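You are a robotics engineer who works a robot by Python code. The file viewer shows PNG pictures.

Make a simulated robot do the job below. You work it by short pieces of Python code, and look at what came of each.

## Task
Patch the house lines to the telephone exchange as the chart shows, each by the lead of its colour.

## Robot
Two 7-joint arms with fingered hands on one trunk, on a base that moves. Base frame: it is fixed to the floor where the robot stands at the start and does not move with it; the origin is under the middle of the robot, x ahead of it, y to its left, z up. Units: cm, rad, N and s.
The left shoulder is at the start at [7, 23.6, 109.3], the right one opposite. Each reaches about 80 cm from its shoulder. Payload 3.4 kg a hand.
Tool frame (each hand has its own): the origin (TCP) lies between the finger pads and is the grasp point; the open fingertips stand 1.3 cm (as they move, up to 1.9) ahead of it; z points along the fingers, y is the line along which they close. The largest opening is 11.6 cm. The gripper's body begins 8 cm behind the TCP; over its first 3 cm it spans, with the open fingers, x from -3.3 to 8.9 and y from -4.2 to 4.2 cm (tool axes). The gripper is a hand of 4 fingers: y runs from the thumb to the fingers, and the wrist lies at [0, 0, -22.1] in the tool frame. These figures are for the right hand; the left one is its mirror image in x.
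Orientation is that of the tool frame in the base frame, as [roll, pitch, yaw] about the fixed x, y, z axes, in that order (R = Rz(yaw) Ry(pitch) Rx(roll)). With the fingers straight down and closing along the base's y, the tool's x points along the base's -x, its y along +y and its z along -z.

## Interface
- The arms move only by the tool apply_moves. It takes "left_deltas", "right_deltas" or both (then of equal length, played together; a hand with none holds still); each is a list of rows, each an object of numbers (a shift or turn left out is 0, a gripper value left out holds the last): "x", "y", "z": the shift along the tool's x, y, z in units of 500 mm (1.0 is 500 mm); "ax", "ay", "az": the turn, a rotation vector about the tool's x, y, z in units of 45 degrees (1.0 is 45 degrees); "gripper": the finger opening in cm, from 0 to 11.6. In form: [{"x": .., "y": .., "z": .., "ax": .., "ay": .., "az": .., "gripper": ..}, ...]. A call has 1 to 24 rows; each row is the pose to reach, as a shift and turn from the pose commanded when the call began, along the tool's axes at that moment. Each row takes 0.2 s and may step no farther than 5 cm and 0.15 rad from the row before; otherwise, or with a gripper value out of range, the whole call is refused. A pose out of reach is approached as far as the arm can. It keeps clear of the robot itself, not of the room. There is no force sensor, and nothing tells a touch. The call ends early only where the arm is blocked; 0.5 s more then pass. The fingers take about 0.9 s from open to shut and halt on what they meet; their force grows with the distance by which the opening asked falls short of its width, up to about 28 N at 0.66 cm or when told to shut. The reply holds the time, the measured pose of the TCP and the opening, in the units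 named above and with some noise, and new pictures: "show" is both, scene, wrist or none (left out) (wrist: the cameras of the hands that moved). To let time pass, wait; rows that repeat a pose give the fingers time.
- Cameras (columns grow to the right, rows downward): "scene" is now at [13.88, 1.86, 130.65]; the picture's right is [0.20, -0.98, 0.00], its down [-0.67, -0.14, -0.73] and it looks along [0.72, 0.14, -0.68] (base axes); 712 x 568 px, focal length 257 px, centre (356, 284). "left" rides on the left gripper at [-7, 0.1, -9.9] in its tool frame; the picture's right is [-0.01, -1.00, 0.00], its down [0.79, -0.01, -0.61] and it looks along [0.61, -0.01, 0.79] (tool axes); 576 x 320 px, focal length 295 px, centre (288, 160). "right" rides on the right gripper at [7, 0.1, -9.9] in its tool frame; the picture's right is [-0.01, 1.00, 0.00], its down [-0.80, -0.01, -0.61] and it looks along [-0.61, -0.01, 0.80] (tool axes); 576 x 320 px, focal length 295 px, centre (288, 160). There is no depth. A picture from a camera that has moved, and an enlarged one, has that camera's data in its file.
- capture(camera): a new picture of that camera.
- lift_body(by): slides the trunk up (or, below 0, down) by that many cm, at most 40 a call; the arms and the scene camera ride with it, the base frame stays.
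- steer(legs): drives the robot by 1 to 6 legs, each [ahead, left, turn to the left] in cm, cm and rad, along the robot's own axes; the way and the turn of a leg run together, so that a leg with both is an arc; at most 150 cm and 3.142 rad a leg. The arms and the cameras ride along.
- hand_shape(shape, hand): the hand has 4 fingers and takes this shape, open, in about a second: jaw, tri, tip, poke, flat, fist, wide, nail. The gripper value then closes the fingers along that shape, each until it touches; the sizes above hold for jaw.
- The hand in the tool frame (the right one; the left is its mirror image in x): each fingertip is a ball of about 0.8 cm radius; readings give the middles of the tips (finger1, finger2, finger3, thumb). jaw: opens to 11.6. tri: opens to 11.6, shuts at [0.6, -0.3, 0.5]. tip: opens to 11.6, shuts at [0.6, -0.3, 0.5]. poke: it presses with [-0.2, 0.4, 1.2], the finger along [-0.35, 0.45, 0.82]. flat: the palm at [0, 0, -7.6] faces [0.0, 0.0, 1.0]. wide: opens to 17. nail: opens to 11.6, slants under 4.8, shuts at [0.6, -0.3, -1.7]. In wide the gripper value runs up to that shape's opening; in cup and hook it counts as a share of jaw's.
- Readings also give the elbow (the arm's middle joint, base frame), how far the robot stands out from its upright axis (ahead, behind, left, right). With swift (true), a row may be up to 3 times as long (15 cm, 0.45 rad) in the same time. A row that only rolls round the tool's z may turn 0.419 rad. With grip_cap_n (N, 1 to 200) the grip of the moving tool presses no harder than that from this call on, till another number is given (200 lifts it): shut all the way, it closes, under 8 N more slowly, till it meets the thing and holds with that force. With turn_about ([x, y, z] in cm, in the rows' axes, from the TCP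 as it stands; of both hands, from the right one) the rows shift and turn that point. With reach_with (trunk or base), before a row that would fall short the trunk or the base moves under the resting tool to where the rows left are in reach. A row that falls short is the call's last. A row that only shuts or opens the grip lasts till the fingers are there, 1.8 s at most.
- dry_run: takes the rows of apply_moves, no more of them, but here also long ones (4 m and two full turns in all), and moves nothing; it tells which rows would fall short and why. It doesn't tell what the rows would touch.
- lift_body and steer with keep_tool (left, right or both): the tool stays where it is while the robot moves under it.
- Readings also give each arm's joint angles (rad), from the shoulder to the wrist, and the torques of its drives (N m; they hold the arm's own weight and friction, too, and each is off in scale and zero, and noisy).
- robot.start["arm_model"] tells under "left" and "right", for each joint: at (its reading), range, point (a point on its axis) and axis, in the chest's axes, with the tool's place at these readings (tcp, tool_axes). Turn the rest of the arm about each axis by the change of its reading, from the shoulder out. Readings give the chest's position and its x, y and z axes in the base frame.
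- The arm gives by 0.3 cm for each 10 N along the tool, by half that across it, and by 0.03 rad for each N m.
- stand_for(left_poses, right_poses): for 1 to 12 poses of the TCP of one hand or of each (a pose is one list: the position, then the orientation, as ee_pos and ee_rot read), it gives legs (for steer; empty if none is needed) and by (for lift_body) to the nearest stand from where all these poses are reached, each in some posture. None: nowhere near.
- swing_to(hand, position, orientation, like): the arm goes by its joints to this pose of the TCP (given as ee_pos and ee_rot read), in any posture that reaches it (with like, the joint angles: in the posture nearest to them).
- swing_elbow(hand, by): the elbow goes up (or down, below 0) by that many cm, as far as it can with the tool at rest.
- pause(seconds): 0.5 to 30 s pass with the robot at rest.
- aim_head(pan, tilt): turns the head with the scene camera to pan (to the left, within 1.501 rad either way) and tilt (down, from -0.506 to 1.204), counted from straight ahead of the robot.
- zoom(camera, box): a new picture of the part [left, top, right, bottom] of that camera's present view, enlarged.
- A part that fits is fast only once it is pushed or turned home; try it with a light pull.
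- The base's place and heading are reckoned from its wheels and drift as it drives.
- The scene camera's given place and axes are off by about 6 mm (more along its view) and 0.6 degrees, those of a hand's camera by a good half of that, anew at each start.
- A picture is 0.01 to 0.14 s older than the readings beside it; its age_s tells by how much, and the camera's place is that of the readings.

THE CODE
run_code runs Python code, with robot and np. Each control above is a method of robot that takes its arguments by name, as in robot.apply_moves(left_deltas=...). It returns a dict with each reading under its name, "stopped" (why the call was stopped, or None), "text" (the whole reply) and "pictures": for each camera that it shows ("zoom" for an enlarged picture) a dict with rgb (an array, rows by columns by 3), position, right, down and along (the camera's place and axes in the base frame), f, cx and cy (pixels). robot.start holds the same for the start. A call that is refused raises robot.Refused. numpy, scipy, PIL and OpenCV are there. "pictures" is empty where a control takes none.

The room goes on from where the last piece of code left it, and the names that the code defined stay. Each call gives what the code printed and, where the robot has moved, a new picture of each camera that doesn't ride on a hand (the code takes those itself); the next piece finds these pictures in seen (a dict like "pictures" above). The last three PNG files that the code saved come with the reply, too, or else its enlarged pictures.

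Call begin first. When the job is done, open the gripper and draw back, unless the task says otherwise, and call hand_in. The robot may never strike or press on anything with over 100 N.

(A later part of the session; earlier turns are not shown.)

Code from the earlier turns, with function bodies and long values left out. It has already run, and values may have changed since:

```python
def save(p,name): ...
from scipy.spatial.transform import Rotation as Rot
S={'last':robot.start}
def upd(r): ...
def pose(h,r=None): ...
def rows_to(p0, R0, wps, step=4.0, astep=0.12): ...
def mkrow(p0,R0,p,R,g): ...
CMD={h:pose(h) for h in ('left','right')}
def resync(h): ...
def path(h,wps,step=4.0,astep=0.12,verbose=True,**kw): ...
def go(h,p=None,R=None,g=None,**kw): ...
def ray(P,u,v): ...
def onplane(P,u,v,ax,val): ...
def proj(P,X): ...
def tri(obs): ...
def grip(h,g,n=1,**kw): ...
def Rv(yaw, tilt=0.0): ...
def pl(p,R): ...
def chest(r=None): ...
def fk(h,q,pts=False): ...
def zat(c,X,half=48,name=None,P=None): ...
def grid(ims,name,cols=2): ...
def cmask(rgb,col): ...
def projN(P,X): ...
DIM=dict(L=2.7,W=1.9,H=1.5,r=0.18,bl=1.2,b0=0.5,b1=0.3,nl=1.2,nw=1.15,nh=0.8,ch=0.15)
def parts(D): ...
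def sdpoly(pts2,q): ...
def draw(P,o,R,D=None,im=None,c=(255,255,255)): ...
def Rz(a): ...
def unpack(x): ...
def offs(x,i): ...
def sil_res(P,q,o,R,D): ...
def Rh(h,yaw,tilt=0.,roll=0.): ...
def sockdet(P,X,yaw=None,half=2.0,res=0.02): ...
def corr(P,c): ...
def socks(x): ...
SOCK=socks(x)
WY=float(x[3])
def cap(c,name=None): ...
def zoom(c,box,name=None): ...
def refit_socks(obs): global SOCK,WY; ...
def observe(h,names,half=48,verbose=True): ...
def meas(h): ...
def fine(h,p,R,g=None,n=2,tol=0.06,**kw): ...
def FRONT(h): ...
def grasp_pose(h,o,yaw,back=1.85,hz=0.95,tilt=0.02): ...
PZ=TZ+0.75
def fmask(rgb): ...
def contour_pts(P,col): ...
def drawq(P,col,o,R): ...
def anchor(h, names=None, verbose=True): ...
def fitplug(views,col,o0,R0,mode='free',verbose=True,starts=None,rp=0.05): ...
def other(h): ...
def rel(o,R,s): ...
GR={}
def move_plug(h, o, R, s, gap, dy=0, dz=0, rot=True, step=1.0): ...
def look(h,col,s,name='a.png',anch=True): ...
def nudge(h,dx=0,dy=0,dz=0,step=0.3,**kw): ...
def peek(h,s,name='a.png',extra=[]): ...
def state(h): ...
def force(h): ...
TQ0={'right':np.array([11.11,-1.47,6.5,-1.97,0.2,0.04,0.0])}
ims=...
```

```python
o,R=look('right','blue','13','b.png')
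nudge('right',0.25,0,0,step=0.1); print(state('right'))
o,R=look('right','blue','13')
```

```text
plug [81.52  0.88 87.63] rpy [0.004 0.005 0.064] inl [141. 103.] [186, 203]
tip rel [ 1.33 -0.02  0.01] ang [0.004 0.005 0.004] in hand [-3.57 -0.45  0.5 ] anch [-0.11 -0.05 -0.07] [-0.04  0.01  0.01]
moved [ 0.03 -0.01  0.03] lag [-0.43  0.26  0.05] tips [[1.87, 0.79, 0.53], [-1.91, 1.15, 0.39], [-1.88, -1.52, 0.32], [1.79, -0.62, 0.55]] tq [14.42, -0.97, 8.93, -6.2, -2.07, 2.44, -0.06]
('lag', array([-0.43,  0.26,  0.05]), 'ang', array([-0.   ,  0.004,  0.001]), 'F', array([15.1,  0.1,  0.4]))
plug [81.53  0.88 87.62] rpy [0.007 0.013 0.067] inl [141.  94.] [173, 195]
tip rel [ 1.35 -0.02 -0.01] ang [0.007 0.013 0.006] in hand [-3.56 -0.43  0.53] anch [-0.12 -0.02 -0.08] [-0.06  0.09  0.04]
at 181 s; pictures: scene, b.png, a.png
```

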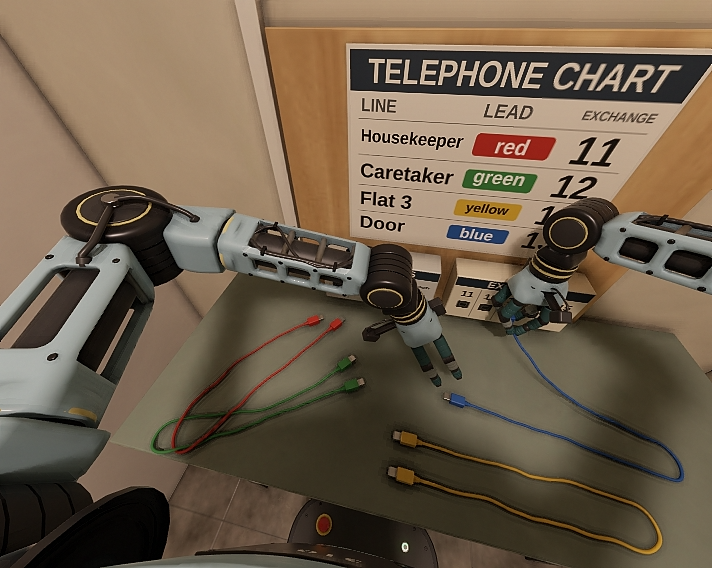

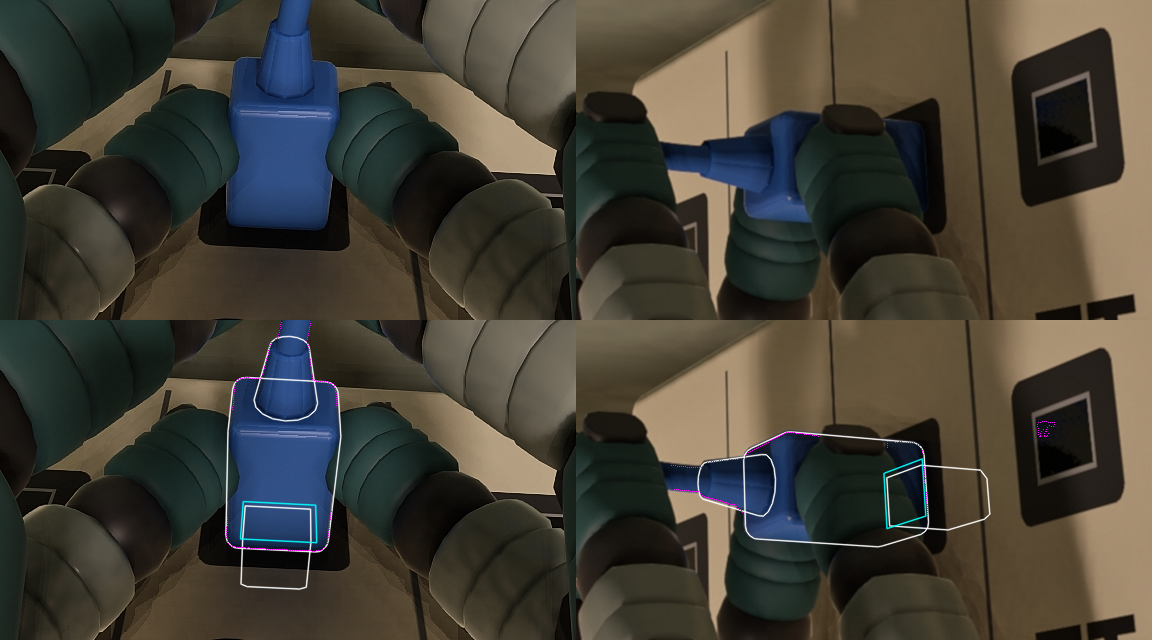

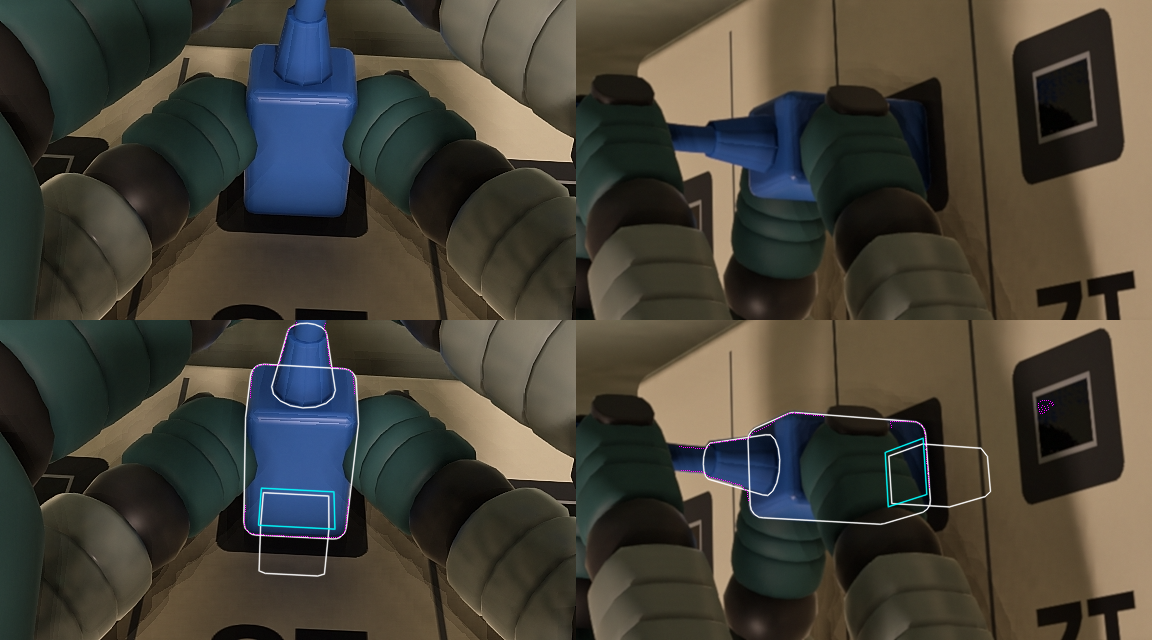

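```python
def quiet(h,dx,step=0.15):
    go(h,CMD[h][0]+Rz(WY)@np.array([dx,0,0]),step=step,verbose=False); return force(h)
for i in range(10):
    F=quiet('right',-0.25 if i==0 else -0.12); print(state('right'))
    if F[0]<-1.5: break
o,R=look('right','blue','13')
```

```text
('lag', array([-0.19,  0.26,  0.05]), 'ang', array([-0.   ,  0.004, -0.001]), 'F', array([12.3,  0.2,  0.8]))
('lag', array([-0.1 ,  0.25,  0.05]), 'ang', array([-0.   ,  0.001,  0.   ]), 'F', array([ 9.3, -0.4,  1. ]))
('lag', array([0.01, 0.26, 0.05]), 'ang', array([-0.   , -0.001,  0.   ]), 'F', array([5.5, 0.4, 1.2]))
('lag', array([0.12, 0.26, 0.04]), 'ang', array([ 0.   , -0.004,  0.   ]), 'F', array([2.3, 0.4, 1.4]))
('lag', array([0.27, 0.2 , 0.09]), 'ang', array([ 0.   , -0.004,  0.   ]), 'F', array([-1.9,  0.1,  1.5]))
plug [81.51  0.95 87.63] rpy [0.019 0.009 0.071] inl [126.  97.] [168, 200]
tip rel [1.32 0.06 0.01] ang [0.019 0.009 0.011] in hand [-3.57 -0.31  0.59] anch [-0.06  0.05 -0.04] [-0.01  0.12 -0.01]
at 183 s; pictures: scene, a.png
```

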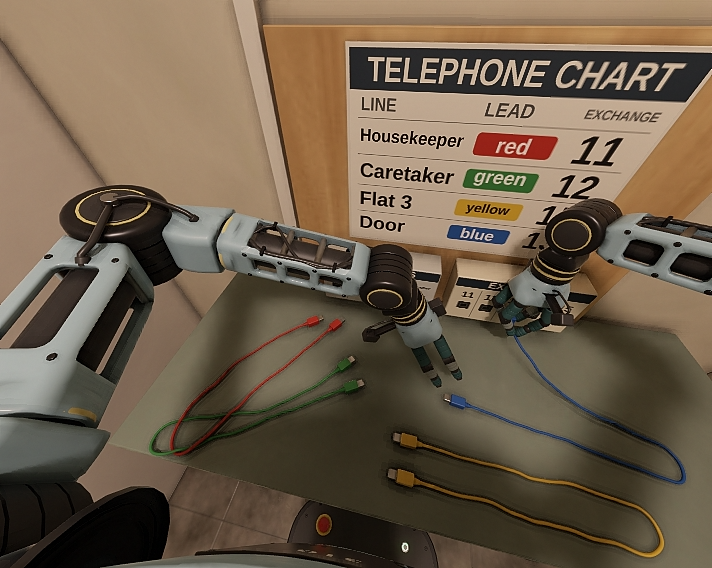

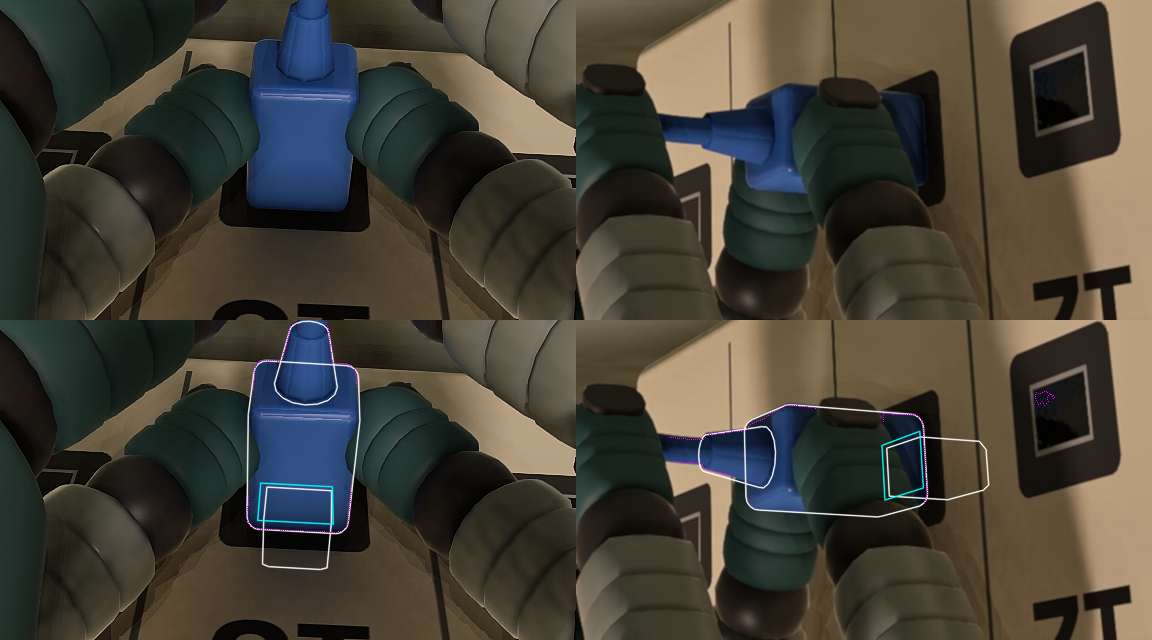

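```python
print(quiet('right',0.68)); print(quiet('right',-0.55))
r=grip('right',2.7,1); print(r['right_gripper_width'],r['right_fingertips'])
e=peek('right','13',None)
go('right',CMD['right'][0]-Rz(WY)[:,0]*0.6+[0,0,2.5],step=0.6)
go('right',CMD['right'][0]-Rz(WY)[:,0]*4+[0,0,3],step=1.5)
peek('right','13',extra=e);
```

```text
[10.1 -0.2  0.8]
[ 2.8 -0.2  0.9]
3.0 [[1.86, 2.26, 0.42], [-1.9, 2.26, 0.46], [-1.95, -2.22, 0.42], [1.87, -2.19, 0.46]]
right at [77.4   0.79 90.83] err [0.19 0.23 0.13] [ 0.    -0.003  0.   ] w 2.88 t 188.2
right at [73.34  0.47 93.94] err [0.12 0.15 0.24] [ 0.    -0.005  0.   ] w 2.88 t 189.4
at 189 s; pictures: scene, a.png
```

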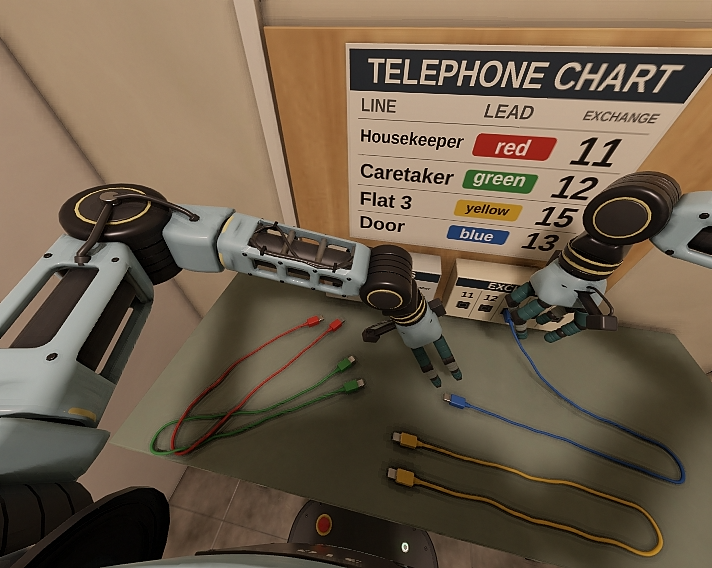

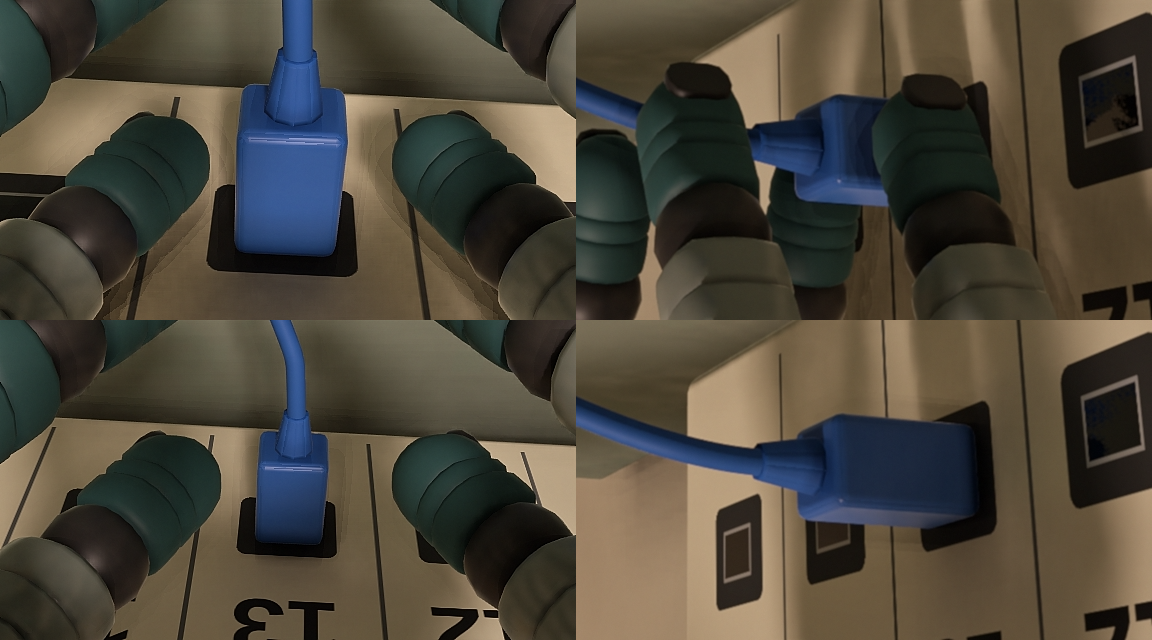

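```python
def hover(h,col,o,yaw,hh=4.0,g=3.4,name='a.png'):
    o=np.array([o[0],o[1],PZ]); p,R=grasp_pose(h,o,yaw)
    go(h,p+[0,0,hh],R,g=g,step=2.5); meas(h)
    P=cap(h); V=zat(h,o-1.3*Rz(yaw)[:,0],half=85,P=P)
    o,Ro=fitplug([V],col,o,Rz(yaw),'table')
    grid([P,drawq(V,col,o,Ro)],name); print(S['last'][h+'_joint angles'])
    return o,float(np.arctan2(Ro[1,0],Ro[0,0]))
go('right',[64,-18,97],Rh('right',0.3),g=11.6)
go('left',[63,16,93],Rh('left',0.0))
Ps=cap('scene'); print(onplane(Ps,450,398,2,PZ))
o,yaw=hover('left','blue',[62.8,10.7],1.48,hh=5)
```

```text
right at [ 64.25 -17.83  97.  ] err [0.25 0.17 0.  ] [ 0.001 -0.005 -0.006] w 11.57 t 191.2
left at [62.95 16.09 93.16] err [-0.05  0.09  0.16] [ 0.004 -0.001  0.   ] w 11.59 t 194.0
[62.45646123 10.45546899 80.85      ]
left at [62.64  7.07 86.41] err [ 0.18  0.11 -0.05] [-0.002  0.001 -0.003] w 3.3 t 197.1
plug [62.73 10.91 80.85] rpy [0.    0.    1.487] inl [201.] [297]
[1.925, -0.284, -1.899, 1.393, 2.0, -1.251, 1.391]
at 198 s; pictures: scene, a.png
```

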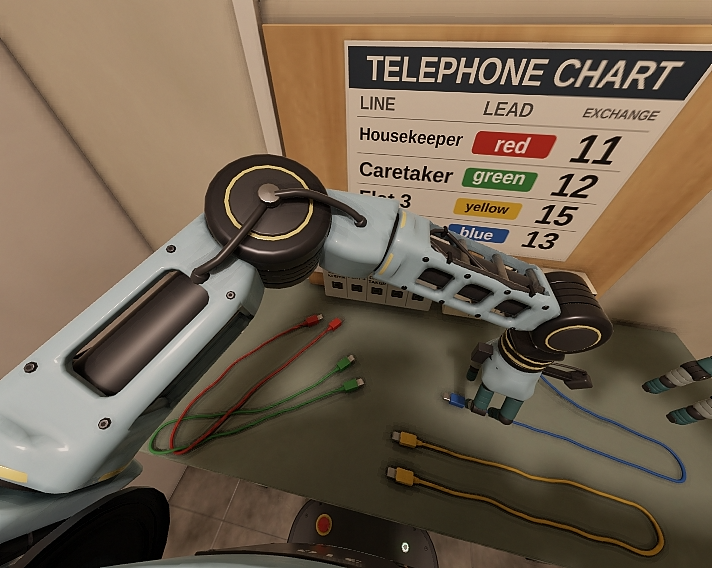

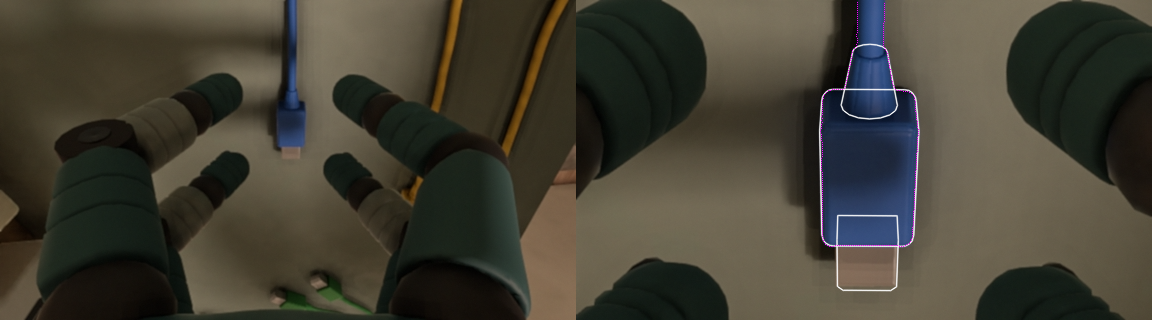

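```python
def pick(h,col,o,yaw,name='a.png',lift=5.0,hz=0.95,back=1.85):
    p,R=grasp_pose(h,o,yaw,back=back,hz=hz)
    errs=[]
    for dz in (2.2,1.6,1.0):
        go(h,p+[0,0,dz],R,step=1.0,verbose=False); errs.append(pose(h)[0]-CMD[h][0])
    e=np.mean(errs,0); print('bias',e.round(2))
    go(h,p-e,R,step=0.4,verbose=False); print('down',(pose(h)[0]-p).round(2))
    Z0=zoom(h,[188,70,388,250])
    r=grip(h,0.0,1,grip_cap_n=8)
    r=grip(h,0.0,3,grip_cap_n=200); print(r[h+'_gripper_width'],r[h+'_fingertips'])
    Z1=zoom(h,[188,70,388,250])
    pm,Rm=pose(h); GR[h]=(R.T@(o-p),R.T@Rz(yaw))
    go(h,CMD[h][0]+[0,0,lift],step=0.8)
    Z2=zoom(h,[188,70,388,250])
    grid([Z0,Z1,Z2,cap(h)],name)
pick('left','blue',o,yaw)
```

```text
bias [ 0.17  0.05 -0.01]
down [0.08 0.04 0.07]
0.02 [[-1.97, 0.79, 0.53], [1.9, 1.32, 0.39], [1.89, -1.34, 0.43], [-1.82, -0.47, 0.5]]
left at [62.45  7.01 86.44] err [ 0.21 -0.1  -0.03] [ 0.002  0.001 -0.001] w 0.02 t 205.9
at 206 s; pictures: scene, a.png
```

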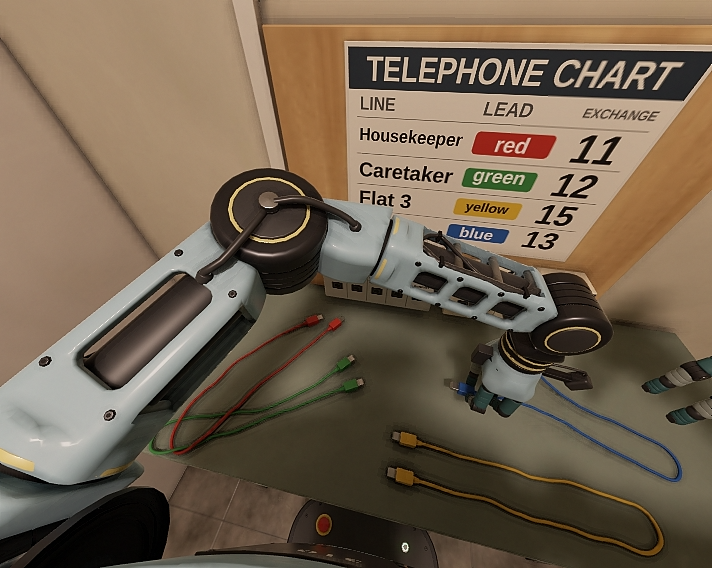

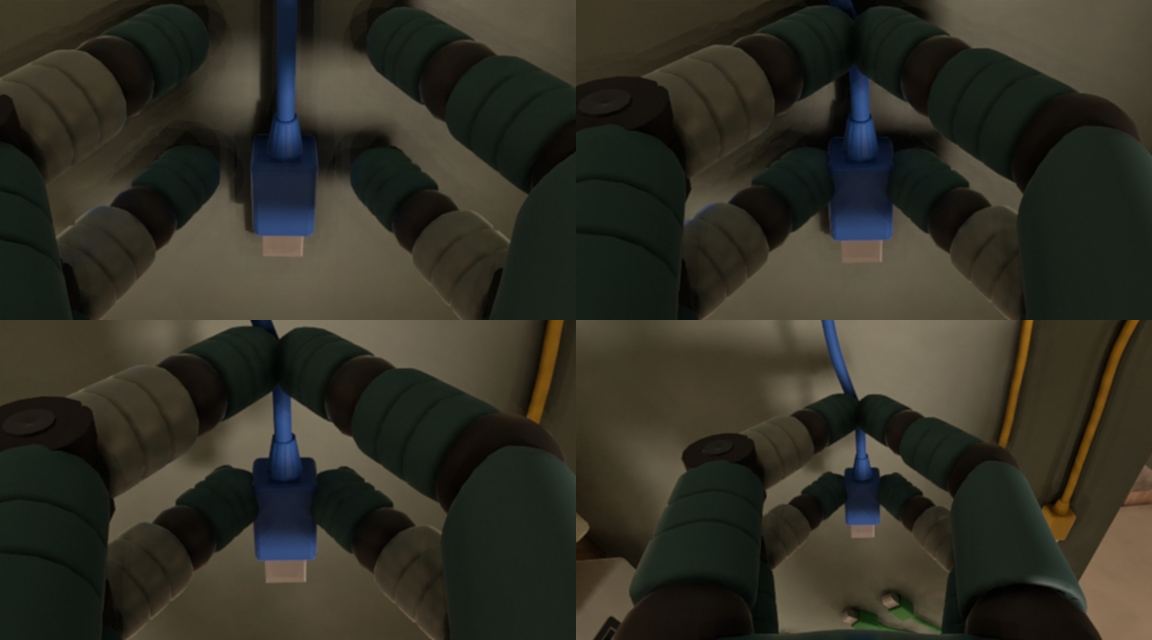

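```python
def carry(h,s,gap=3.5,via=None,step=1.5):
    og,Rg=GR[h]; R=Rz(WY)@Rg.T; o=SOCK[s]-Rz(WY)[:,0]*(gap+DIM['nl'])
    wps=(via or [])+[(o-R@og,R,None)]
    path(h,wps,step=step,astep=0.1); print(S['last'][h+'_joint angles'])
def watcher(ho,s,z=88.7,tilt=0.47,back=12.0,side=15.0,ang=1.2):
    sg=1 if ho=='left' else -1
    p=SOCK[s]+Rz(WY)@np.array([-back,sg*side,0]); p[2]=z
    R=Rh(ho,WY-sg*ang,tilt)
    path(ho,[(np.array([p[0],p[1],max(CMD[ho][0][2],z+4)]),R,11.6),(p,R,11.6)],step=3)
carry('left','door',gap=3.0)
watcher('right','door')
o,R=look('left','blue','door')
```

```text
left at [72.23 23.6  88.17] err [ 0.17 -0.17 -0.03] [-0.002 -0.007 -0.001] w 0.02 t 209.4
[1.833, 0.286, -1.831, 1.621, 1.791, -1.368, -0.293]
right at [69.15  8.69 88.73] err [0.12 0.13 0.03] [-0.002  0.004 -0.001] w 11.57 t 212.5
plug [75.97 23.98 87.6 ] rpy [-0.056 -0.028  0.086] inl [ 94. 105.] [176, 201]
tip rel [-2.84  0.    0.04] ang [-0.056 -0.028  0.026] in hand [3.82 0.03 0.57] anch [ 0.    0.04 -0.08] [-0.04  0.04 -0.02]
at 213 s; pictures: scene, a.png
```

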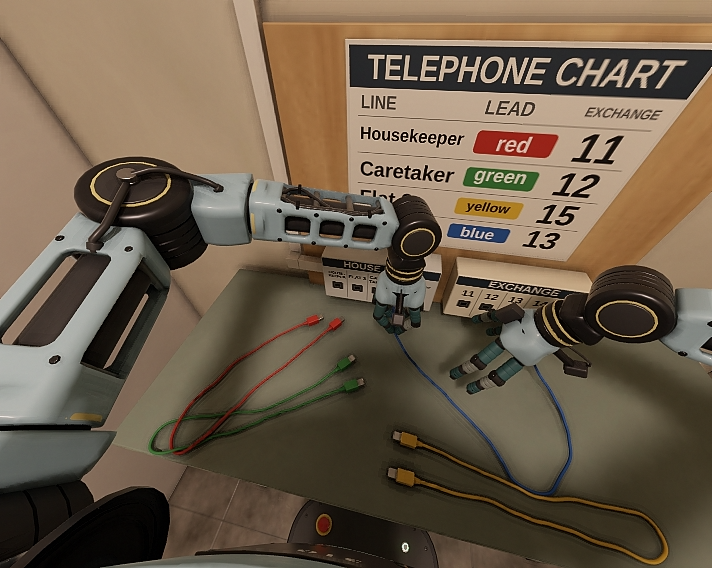

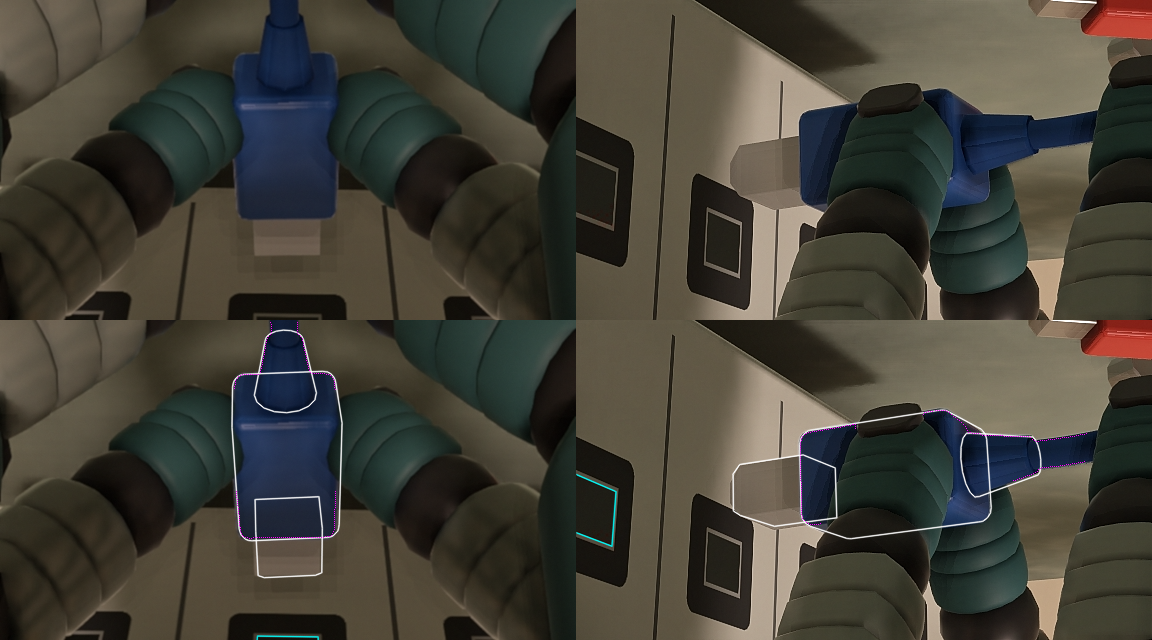

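```python
import inspect
def tame(R,k=(0.0,1.0,0.6)):
    a=Rot.from_matrix(Rz(WY).T@R).as_euler('xyz')*k; return Rz(WY)@Rot.from_euler('xyz',a).as_matrix()
def approach(h,o,R,s,gap,k=(0.0,1.0,0.6)):
    Rt=tame(R,k); tip=o+R[:,0]*DIM['nl']; ot=tip-Rt[:,0]*DIM['nl']
    pm,Rm=pose(h); GR[h]=(GR[h][0],Rm.T@Rt)
    move_plug(h,ot,Rt,s,gap,step=0.6)
approach('left',o,R,'door',0.45)
o,R=look('left','blue','door'); TQ0['left']=np.array(S['last']['left_joint torques'])
```

```text
plug [78.32 24.1  87.66] rpy [-0.054 -0.006  0.063] inl [98. 98.] [178, 178]
tip rel [-0.48 -0.04  0.08] ang [-0.054 -0.006  0.003] in hand [3.85 0.06 0.57] anch [-0.01 -0.04 -0.07] [-0.04  0.04 -0.02]
at 215 s; pictures: scene, a.png
```

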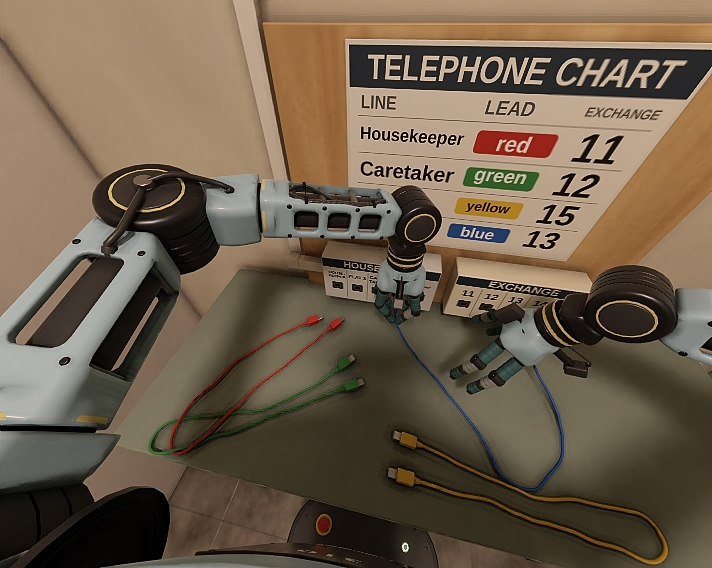

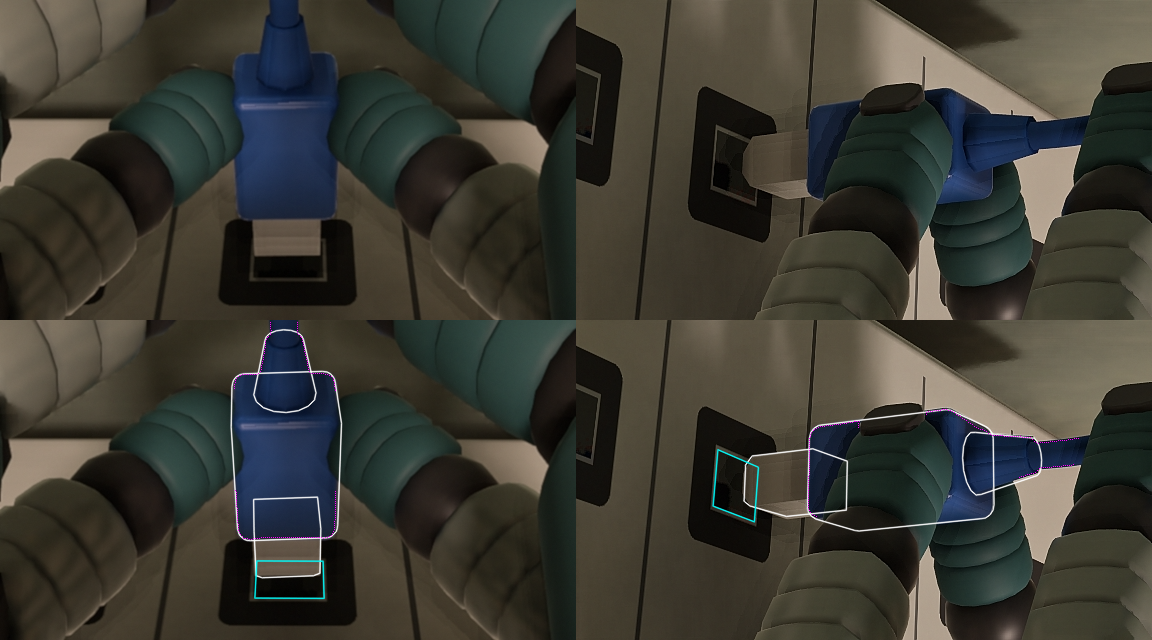

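```python
def push(h,col,s,o,R,Fmax=14.0):
    t,a=rel(o,R,s); TQ0[h]=np.array(S['last'][h+'_joint torques'])
    go(h,CMD[h][0]+Rz(WY)@np.array([-t[0]-0.15,-t[1]*0.8,-t[2]*0.8]),step=0.2,verbose=False)
    d=-0.15
    while d<2.1:
        st=0.35 if d<1.2 else 0.15
        F=quiet(h,st,step=0.12); d+=st; print(round(d,2),F,end=' | ')
        if F[0]>(9 if d<0.6 else Fmax): break
    print()
    return look(h,col,s)
o,R=push('left','blue','door',o,R)
```

```text
0.2 [0.5 0.1 0.1] | 0.55 [ 3.3 -0.  -0.6] | 0.9 [ 4.7  0.2 -0.5] | 1.25 [ 9.6 -1.  -1.5] | 1.4 [11.6 -1.4 -2. ] | 1.55 [ 8.5 -0.1 -1.2] | 1.7 [10.8 -1.2  0.3] | 1.85 [14. -0. -1.] | 2.0 [15.5 -2.  -3.9] | 
no sockets left
plug [80.22 24.39 87.57] rpy [-0.007 -0.007  0.065] inl [133.  96.] [172, 139]
tip rel [ 1.43  0.13 -0.01] ang [-0.007 -0.007  0.005] in hand [ 3.81 -0.02  0.58] anch [0. 0. 0.] [0.04 0.05 0.  ]
at 224 s; pictures: scene, a.png
```

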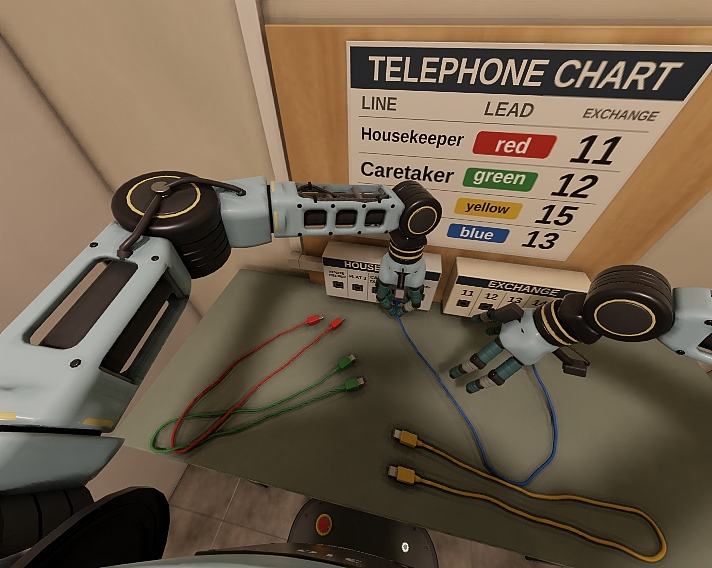

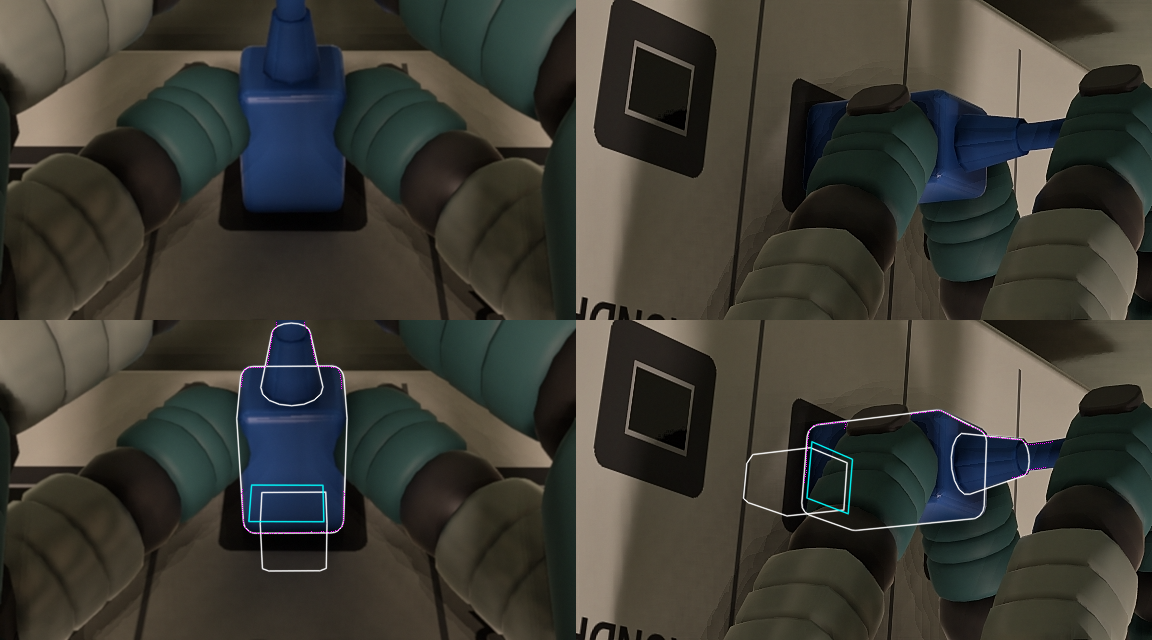

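```python
def finish(h,s,g=2.2):
    tot=0
    for i in range(10):
        st=-0.4 if i==0 else -0.12
        F=quiet(h,st); tot+=st; print(F,end=' ')
        if F[0]<-1.5: break
    e=peek(h,s,None)
    print('| reseat',quiet(h,-tot-0.15),quiet(h,tot+0.3))
    r=grip(h,g,1); print(r[h+'_gripper_width'],r[h+'_fingertips'])
    e+=peek(h,s,None)
    go(h,CMD[h][0]-Rz(WY)[:,0]*0.6+[0,0,2.5],step=0.6,verbose=False)
    go(h,CMD[h][0]-Rz(WY)[:,0]*4+[0,0,3],step=1.5)
    peek(h,s,extra=e)
finish('left','door')
```

```text
[ 8.8 -0.6 -1.6] [ 5.1 -0.5 -0.6] [ 2.  -0.6 -0.9] [-1.  -0.6 -1.5] [-4.9  0.4 -1.3] | reseat [12.  -1.9 -1.4] [ 2.4 -1.2 -1.6]
2.2 [[-1.93, 1.89, 0.45], [1.89, 1.91, 0.5], [1.93, -2.04, 0.47], [-1.84, -1.89, 0.57]]
left at [71.67 24.04 93.78] err [0.06 0.19 0.04] [-0.006 -0.003 -0.002] w 2.14 t 232.9
at 233 s; pictures: scene, a.png
```

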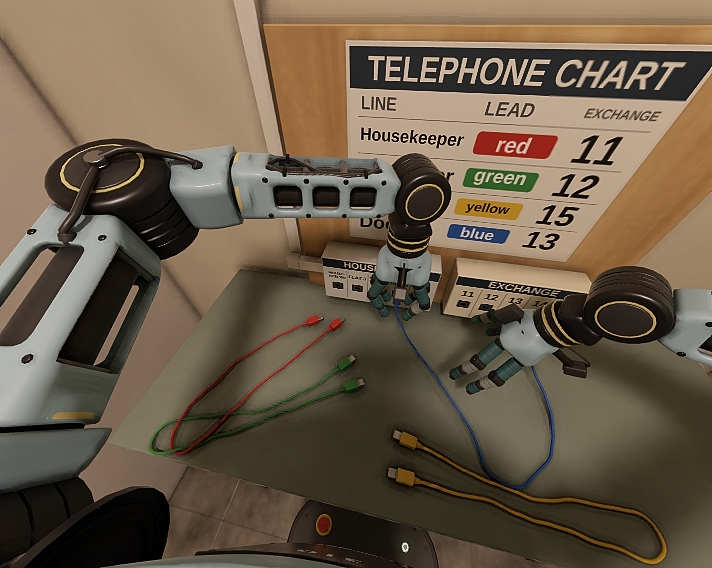

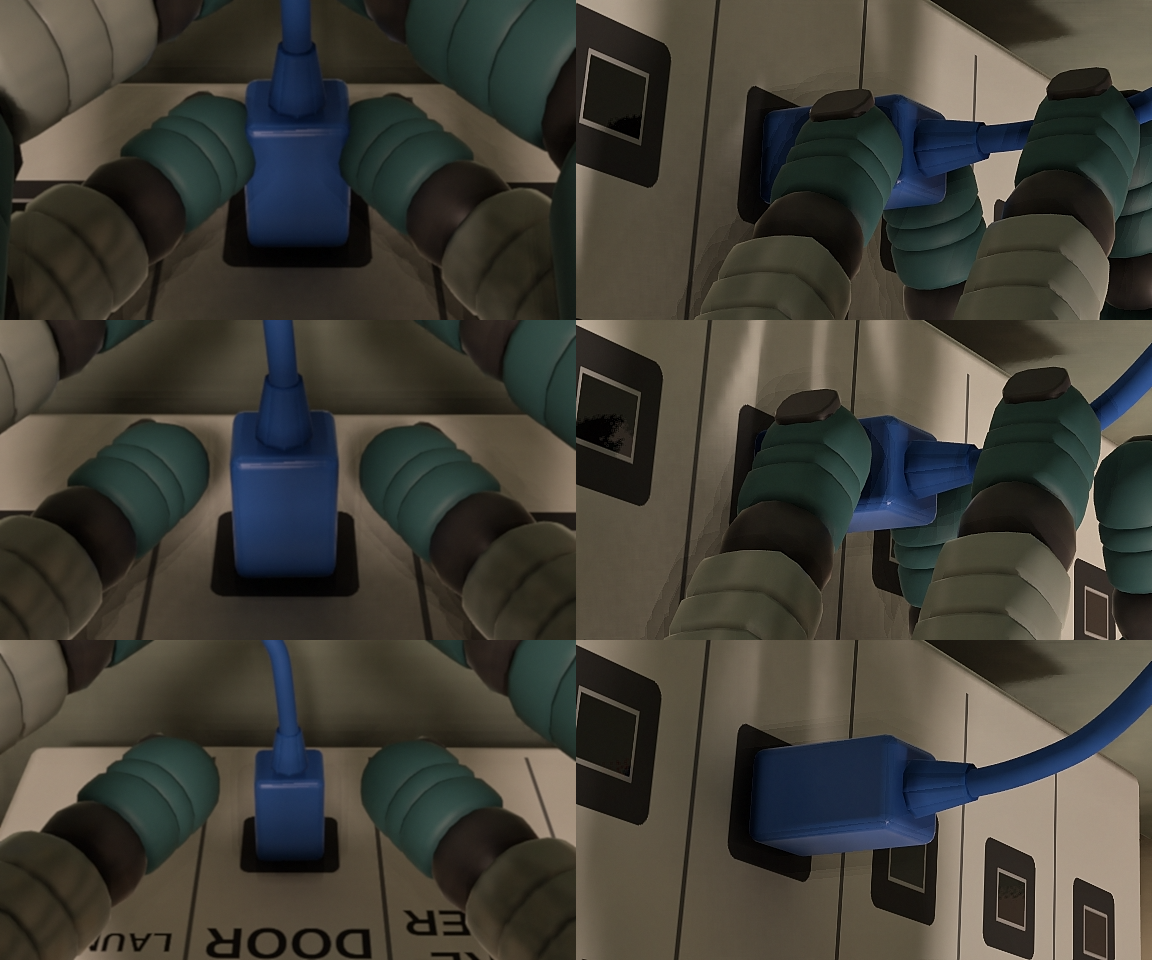

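```python
go('left',[62,52,98],Rh('left',-0.3),g=11.6)
go('right',[66,8,95],Rh('right',0.3))
Ps=cap('scene'); Zs=zoom('scene',[130,290,400,480],'b.png')
def scene_plug(P,front,rear):
    a=onplane(P,*front,2,PZ); b=onplane(P,*rear,2,PZ); return a,float(np.arctan2(*(a-b)[[1,0]]))
print(scene_plug(Ps,(358,383),(340,390)),scene_plug(Ps,(350,360),(335,368)))
a,yw=scene_plug(Ps,(358,383),(340,390))
o,yaw=hover('right','green',a+[0.3,0.4,0],yw,hh=6)
```

```text
left at [61.95 52.23 97.91] err [-0.05  0.23 -0.09] [-0.007  0.001  0.002] w 11.57 t 235.1
right at [66.16  8.35 95.07] err [0.16 0.35 0.07] [-0.001  0.002  0.005] w 11.57 t 237.9
(array([60.76571496, 27.98994937, 80.85      ]), -0.9303828994553496) (array([65.02808307, 30.85133929, 80.85      ]), -0.7776714933043738)
right at [58.98 31.49 87.31] err [ 0.16  0.09 -0.15] [-0.009 -0.001 -0.002] w 3.33 t 240.7
plug [60.75 28.45 80.85] rpy [ 0.     0.    -0.984] inl [165.] [346]
[2.157, -0.124, -2.0, 1.742, 2.131, -1.073, 1.011]
at 241 s; pictures: scene, b.png, a.png
```

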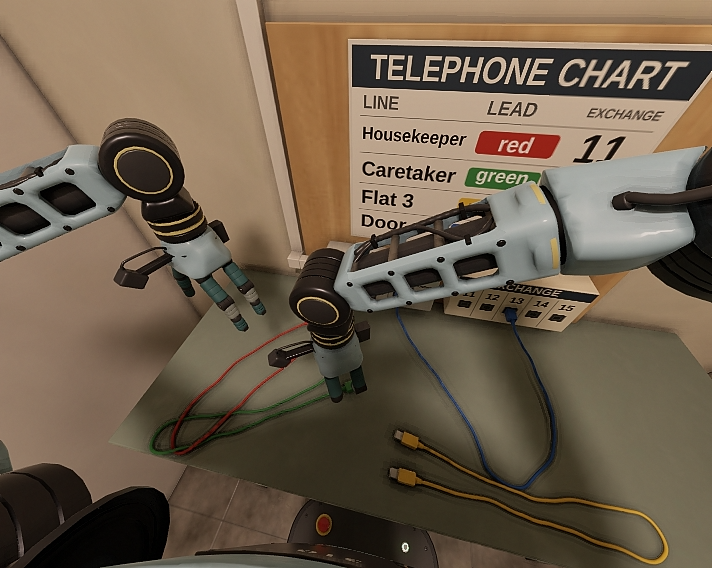

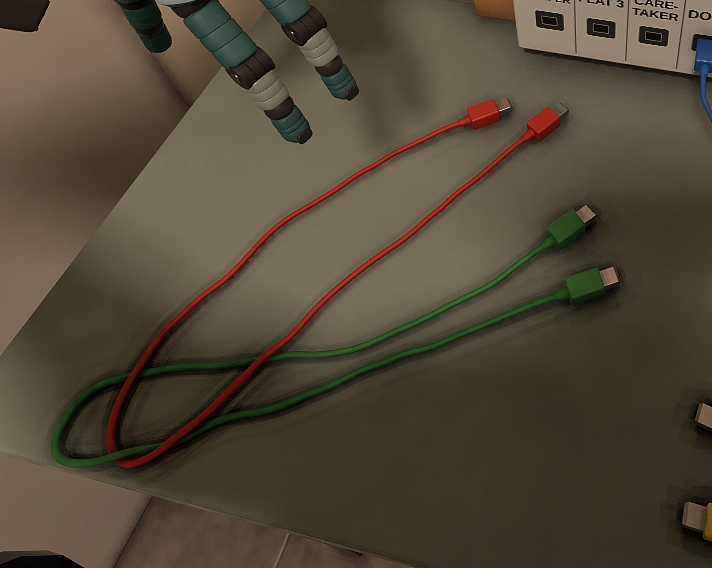

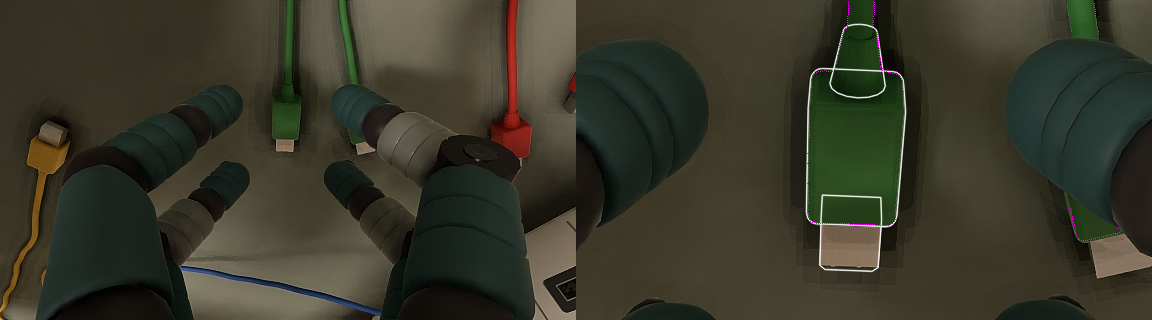

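```python
pick('right','green',o,yaw,lift=6)
```

```text
bias [ 0.    0.17 -0.09]
down [ 0.29 -0.01  0.01]
0.0 [[1.97, 0.81, 0.42], [-1.93, 1.22, 0.4], [-1.88, -1.48, 0.37], [1.92, -0.66, 0.57]]
right at [58.96 31.72 87.57] err [0.29 0.31 0.02] [ 0.001 -0.003  0.002] w 0.0 t 249.8
at 250 s; pictures: scene, a.png
```

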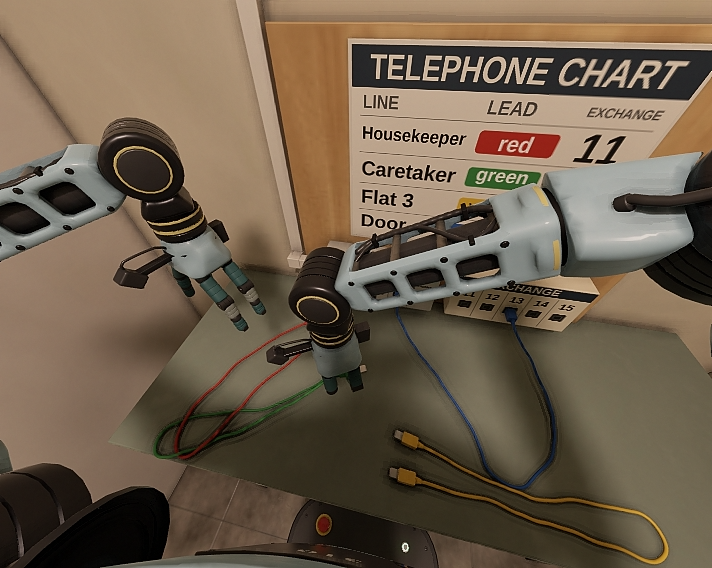

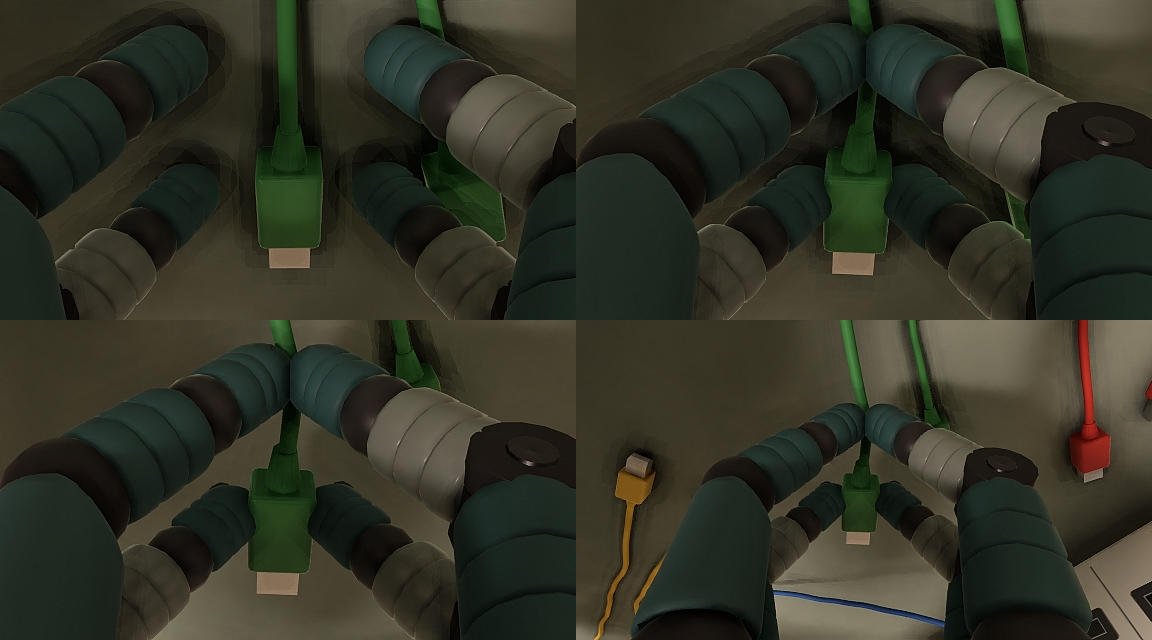

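```python
go('right',[64,17,88.5],Rh('right',-0.6,0.02),step=1.2)
zoom('right',[188,70,388,250],'a.png');
```

```text
right at [64.03 17.13 88.53] err [0.03 0.13 0.03] [-0.     0.004 -0.002] w 0.0 t 252.9
at 253 s; pictures: scene, a.png
```

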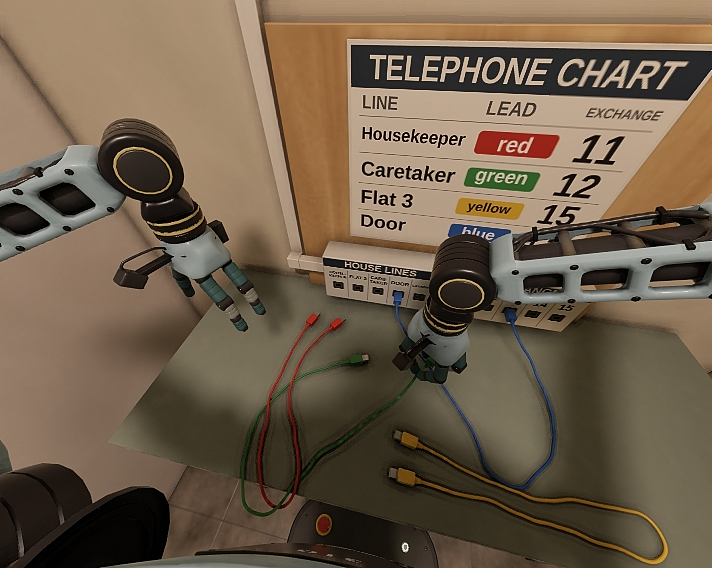

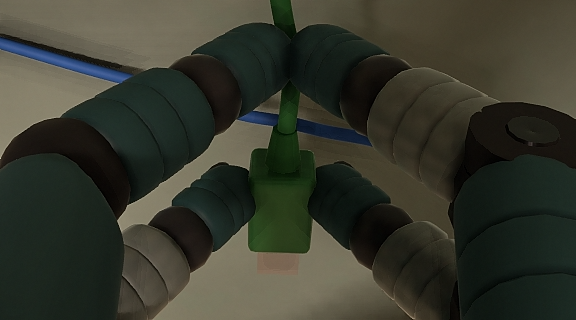

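```python
go('right',[72,14,88.8],Rh('right',-0.3,0.02),step=1.0)
cap('scene','b.png')
carry('right','12',gap=3.0,step=1.0)
zoom('right',[188,70,388,250],'a.png');
```

```text
right at [72.08 14.1  88.68] err [ 0.08  0.1  -0.12] [-0.004  0.004  0.002] w 0.0 t 255.5
right at [73.42  5.33 88.27] err [0.26 0.32 0.05] [-0.004 -0.001 -0.005] w 0.0 t 258.2
[2.103, 0.764, -2.164, 1.911, 1.848, -1.251, -0.569]
at 258 s; pictures: scene, b.png, a.png
```

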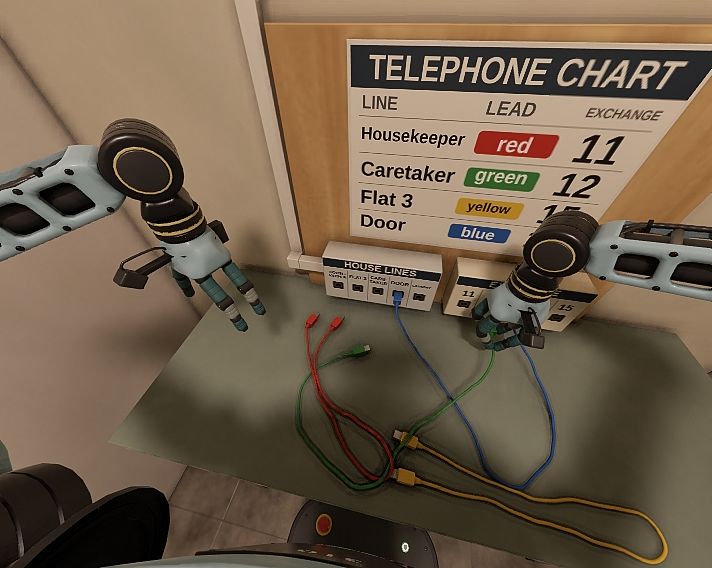

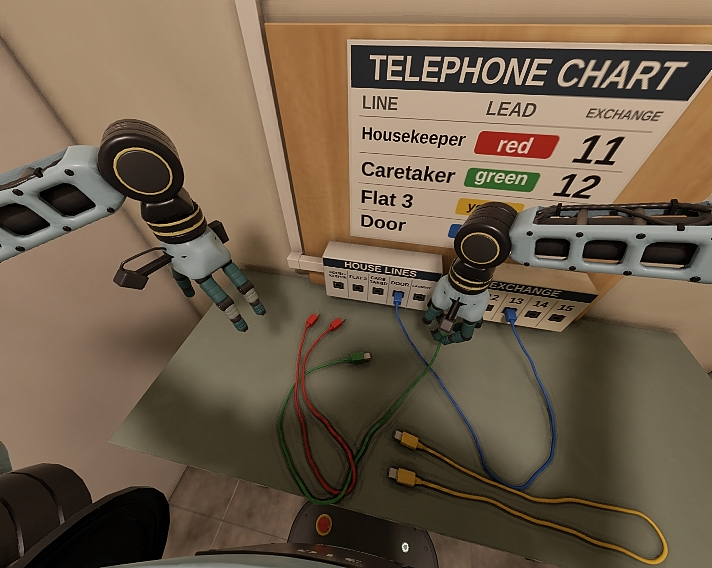

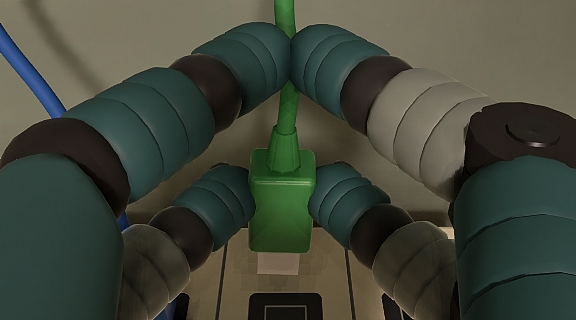

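```python
watcher('left','12',z=91.8,tilt=0.42,back=12.5,side=14.5)
o,R=look('right','green','12')
```

```text
left at [68.05 19.13 91.82] err [ 0.19 -0.08  0.02] [ 0.001  0.001 -0.001] w 11.57 t 261.8
plug [77.    5.03 87.78] rpy [-0.012 -0.031 -0.001] inl [100.  83.] [167, 174]
tip rel [-2.93 -0.29  0.2 ] ang [-0.012 -0.031 -0.062] in hand [-3.56 -0.48  0.52] anch [-0.06  0.05 -0.07] [0.02 0.08 0.03]
at 262 s; pictures: scene, a.png
```

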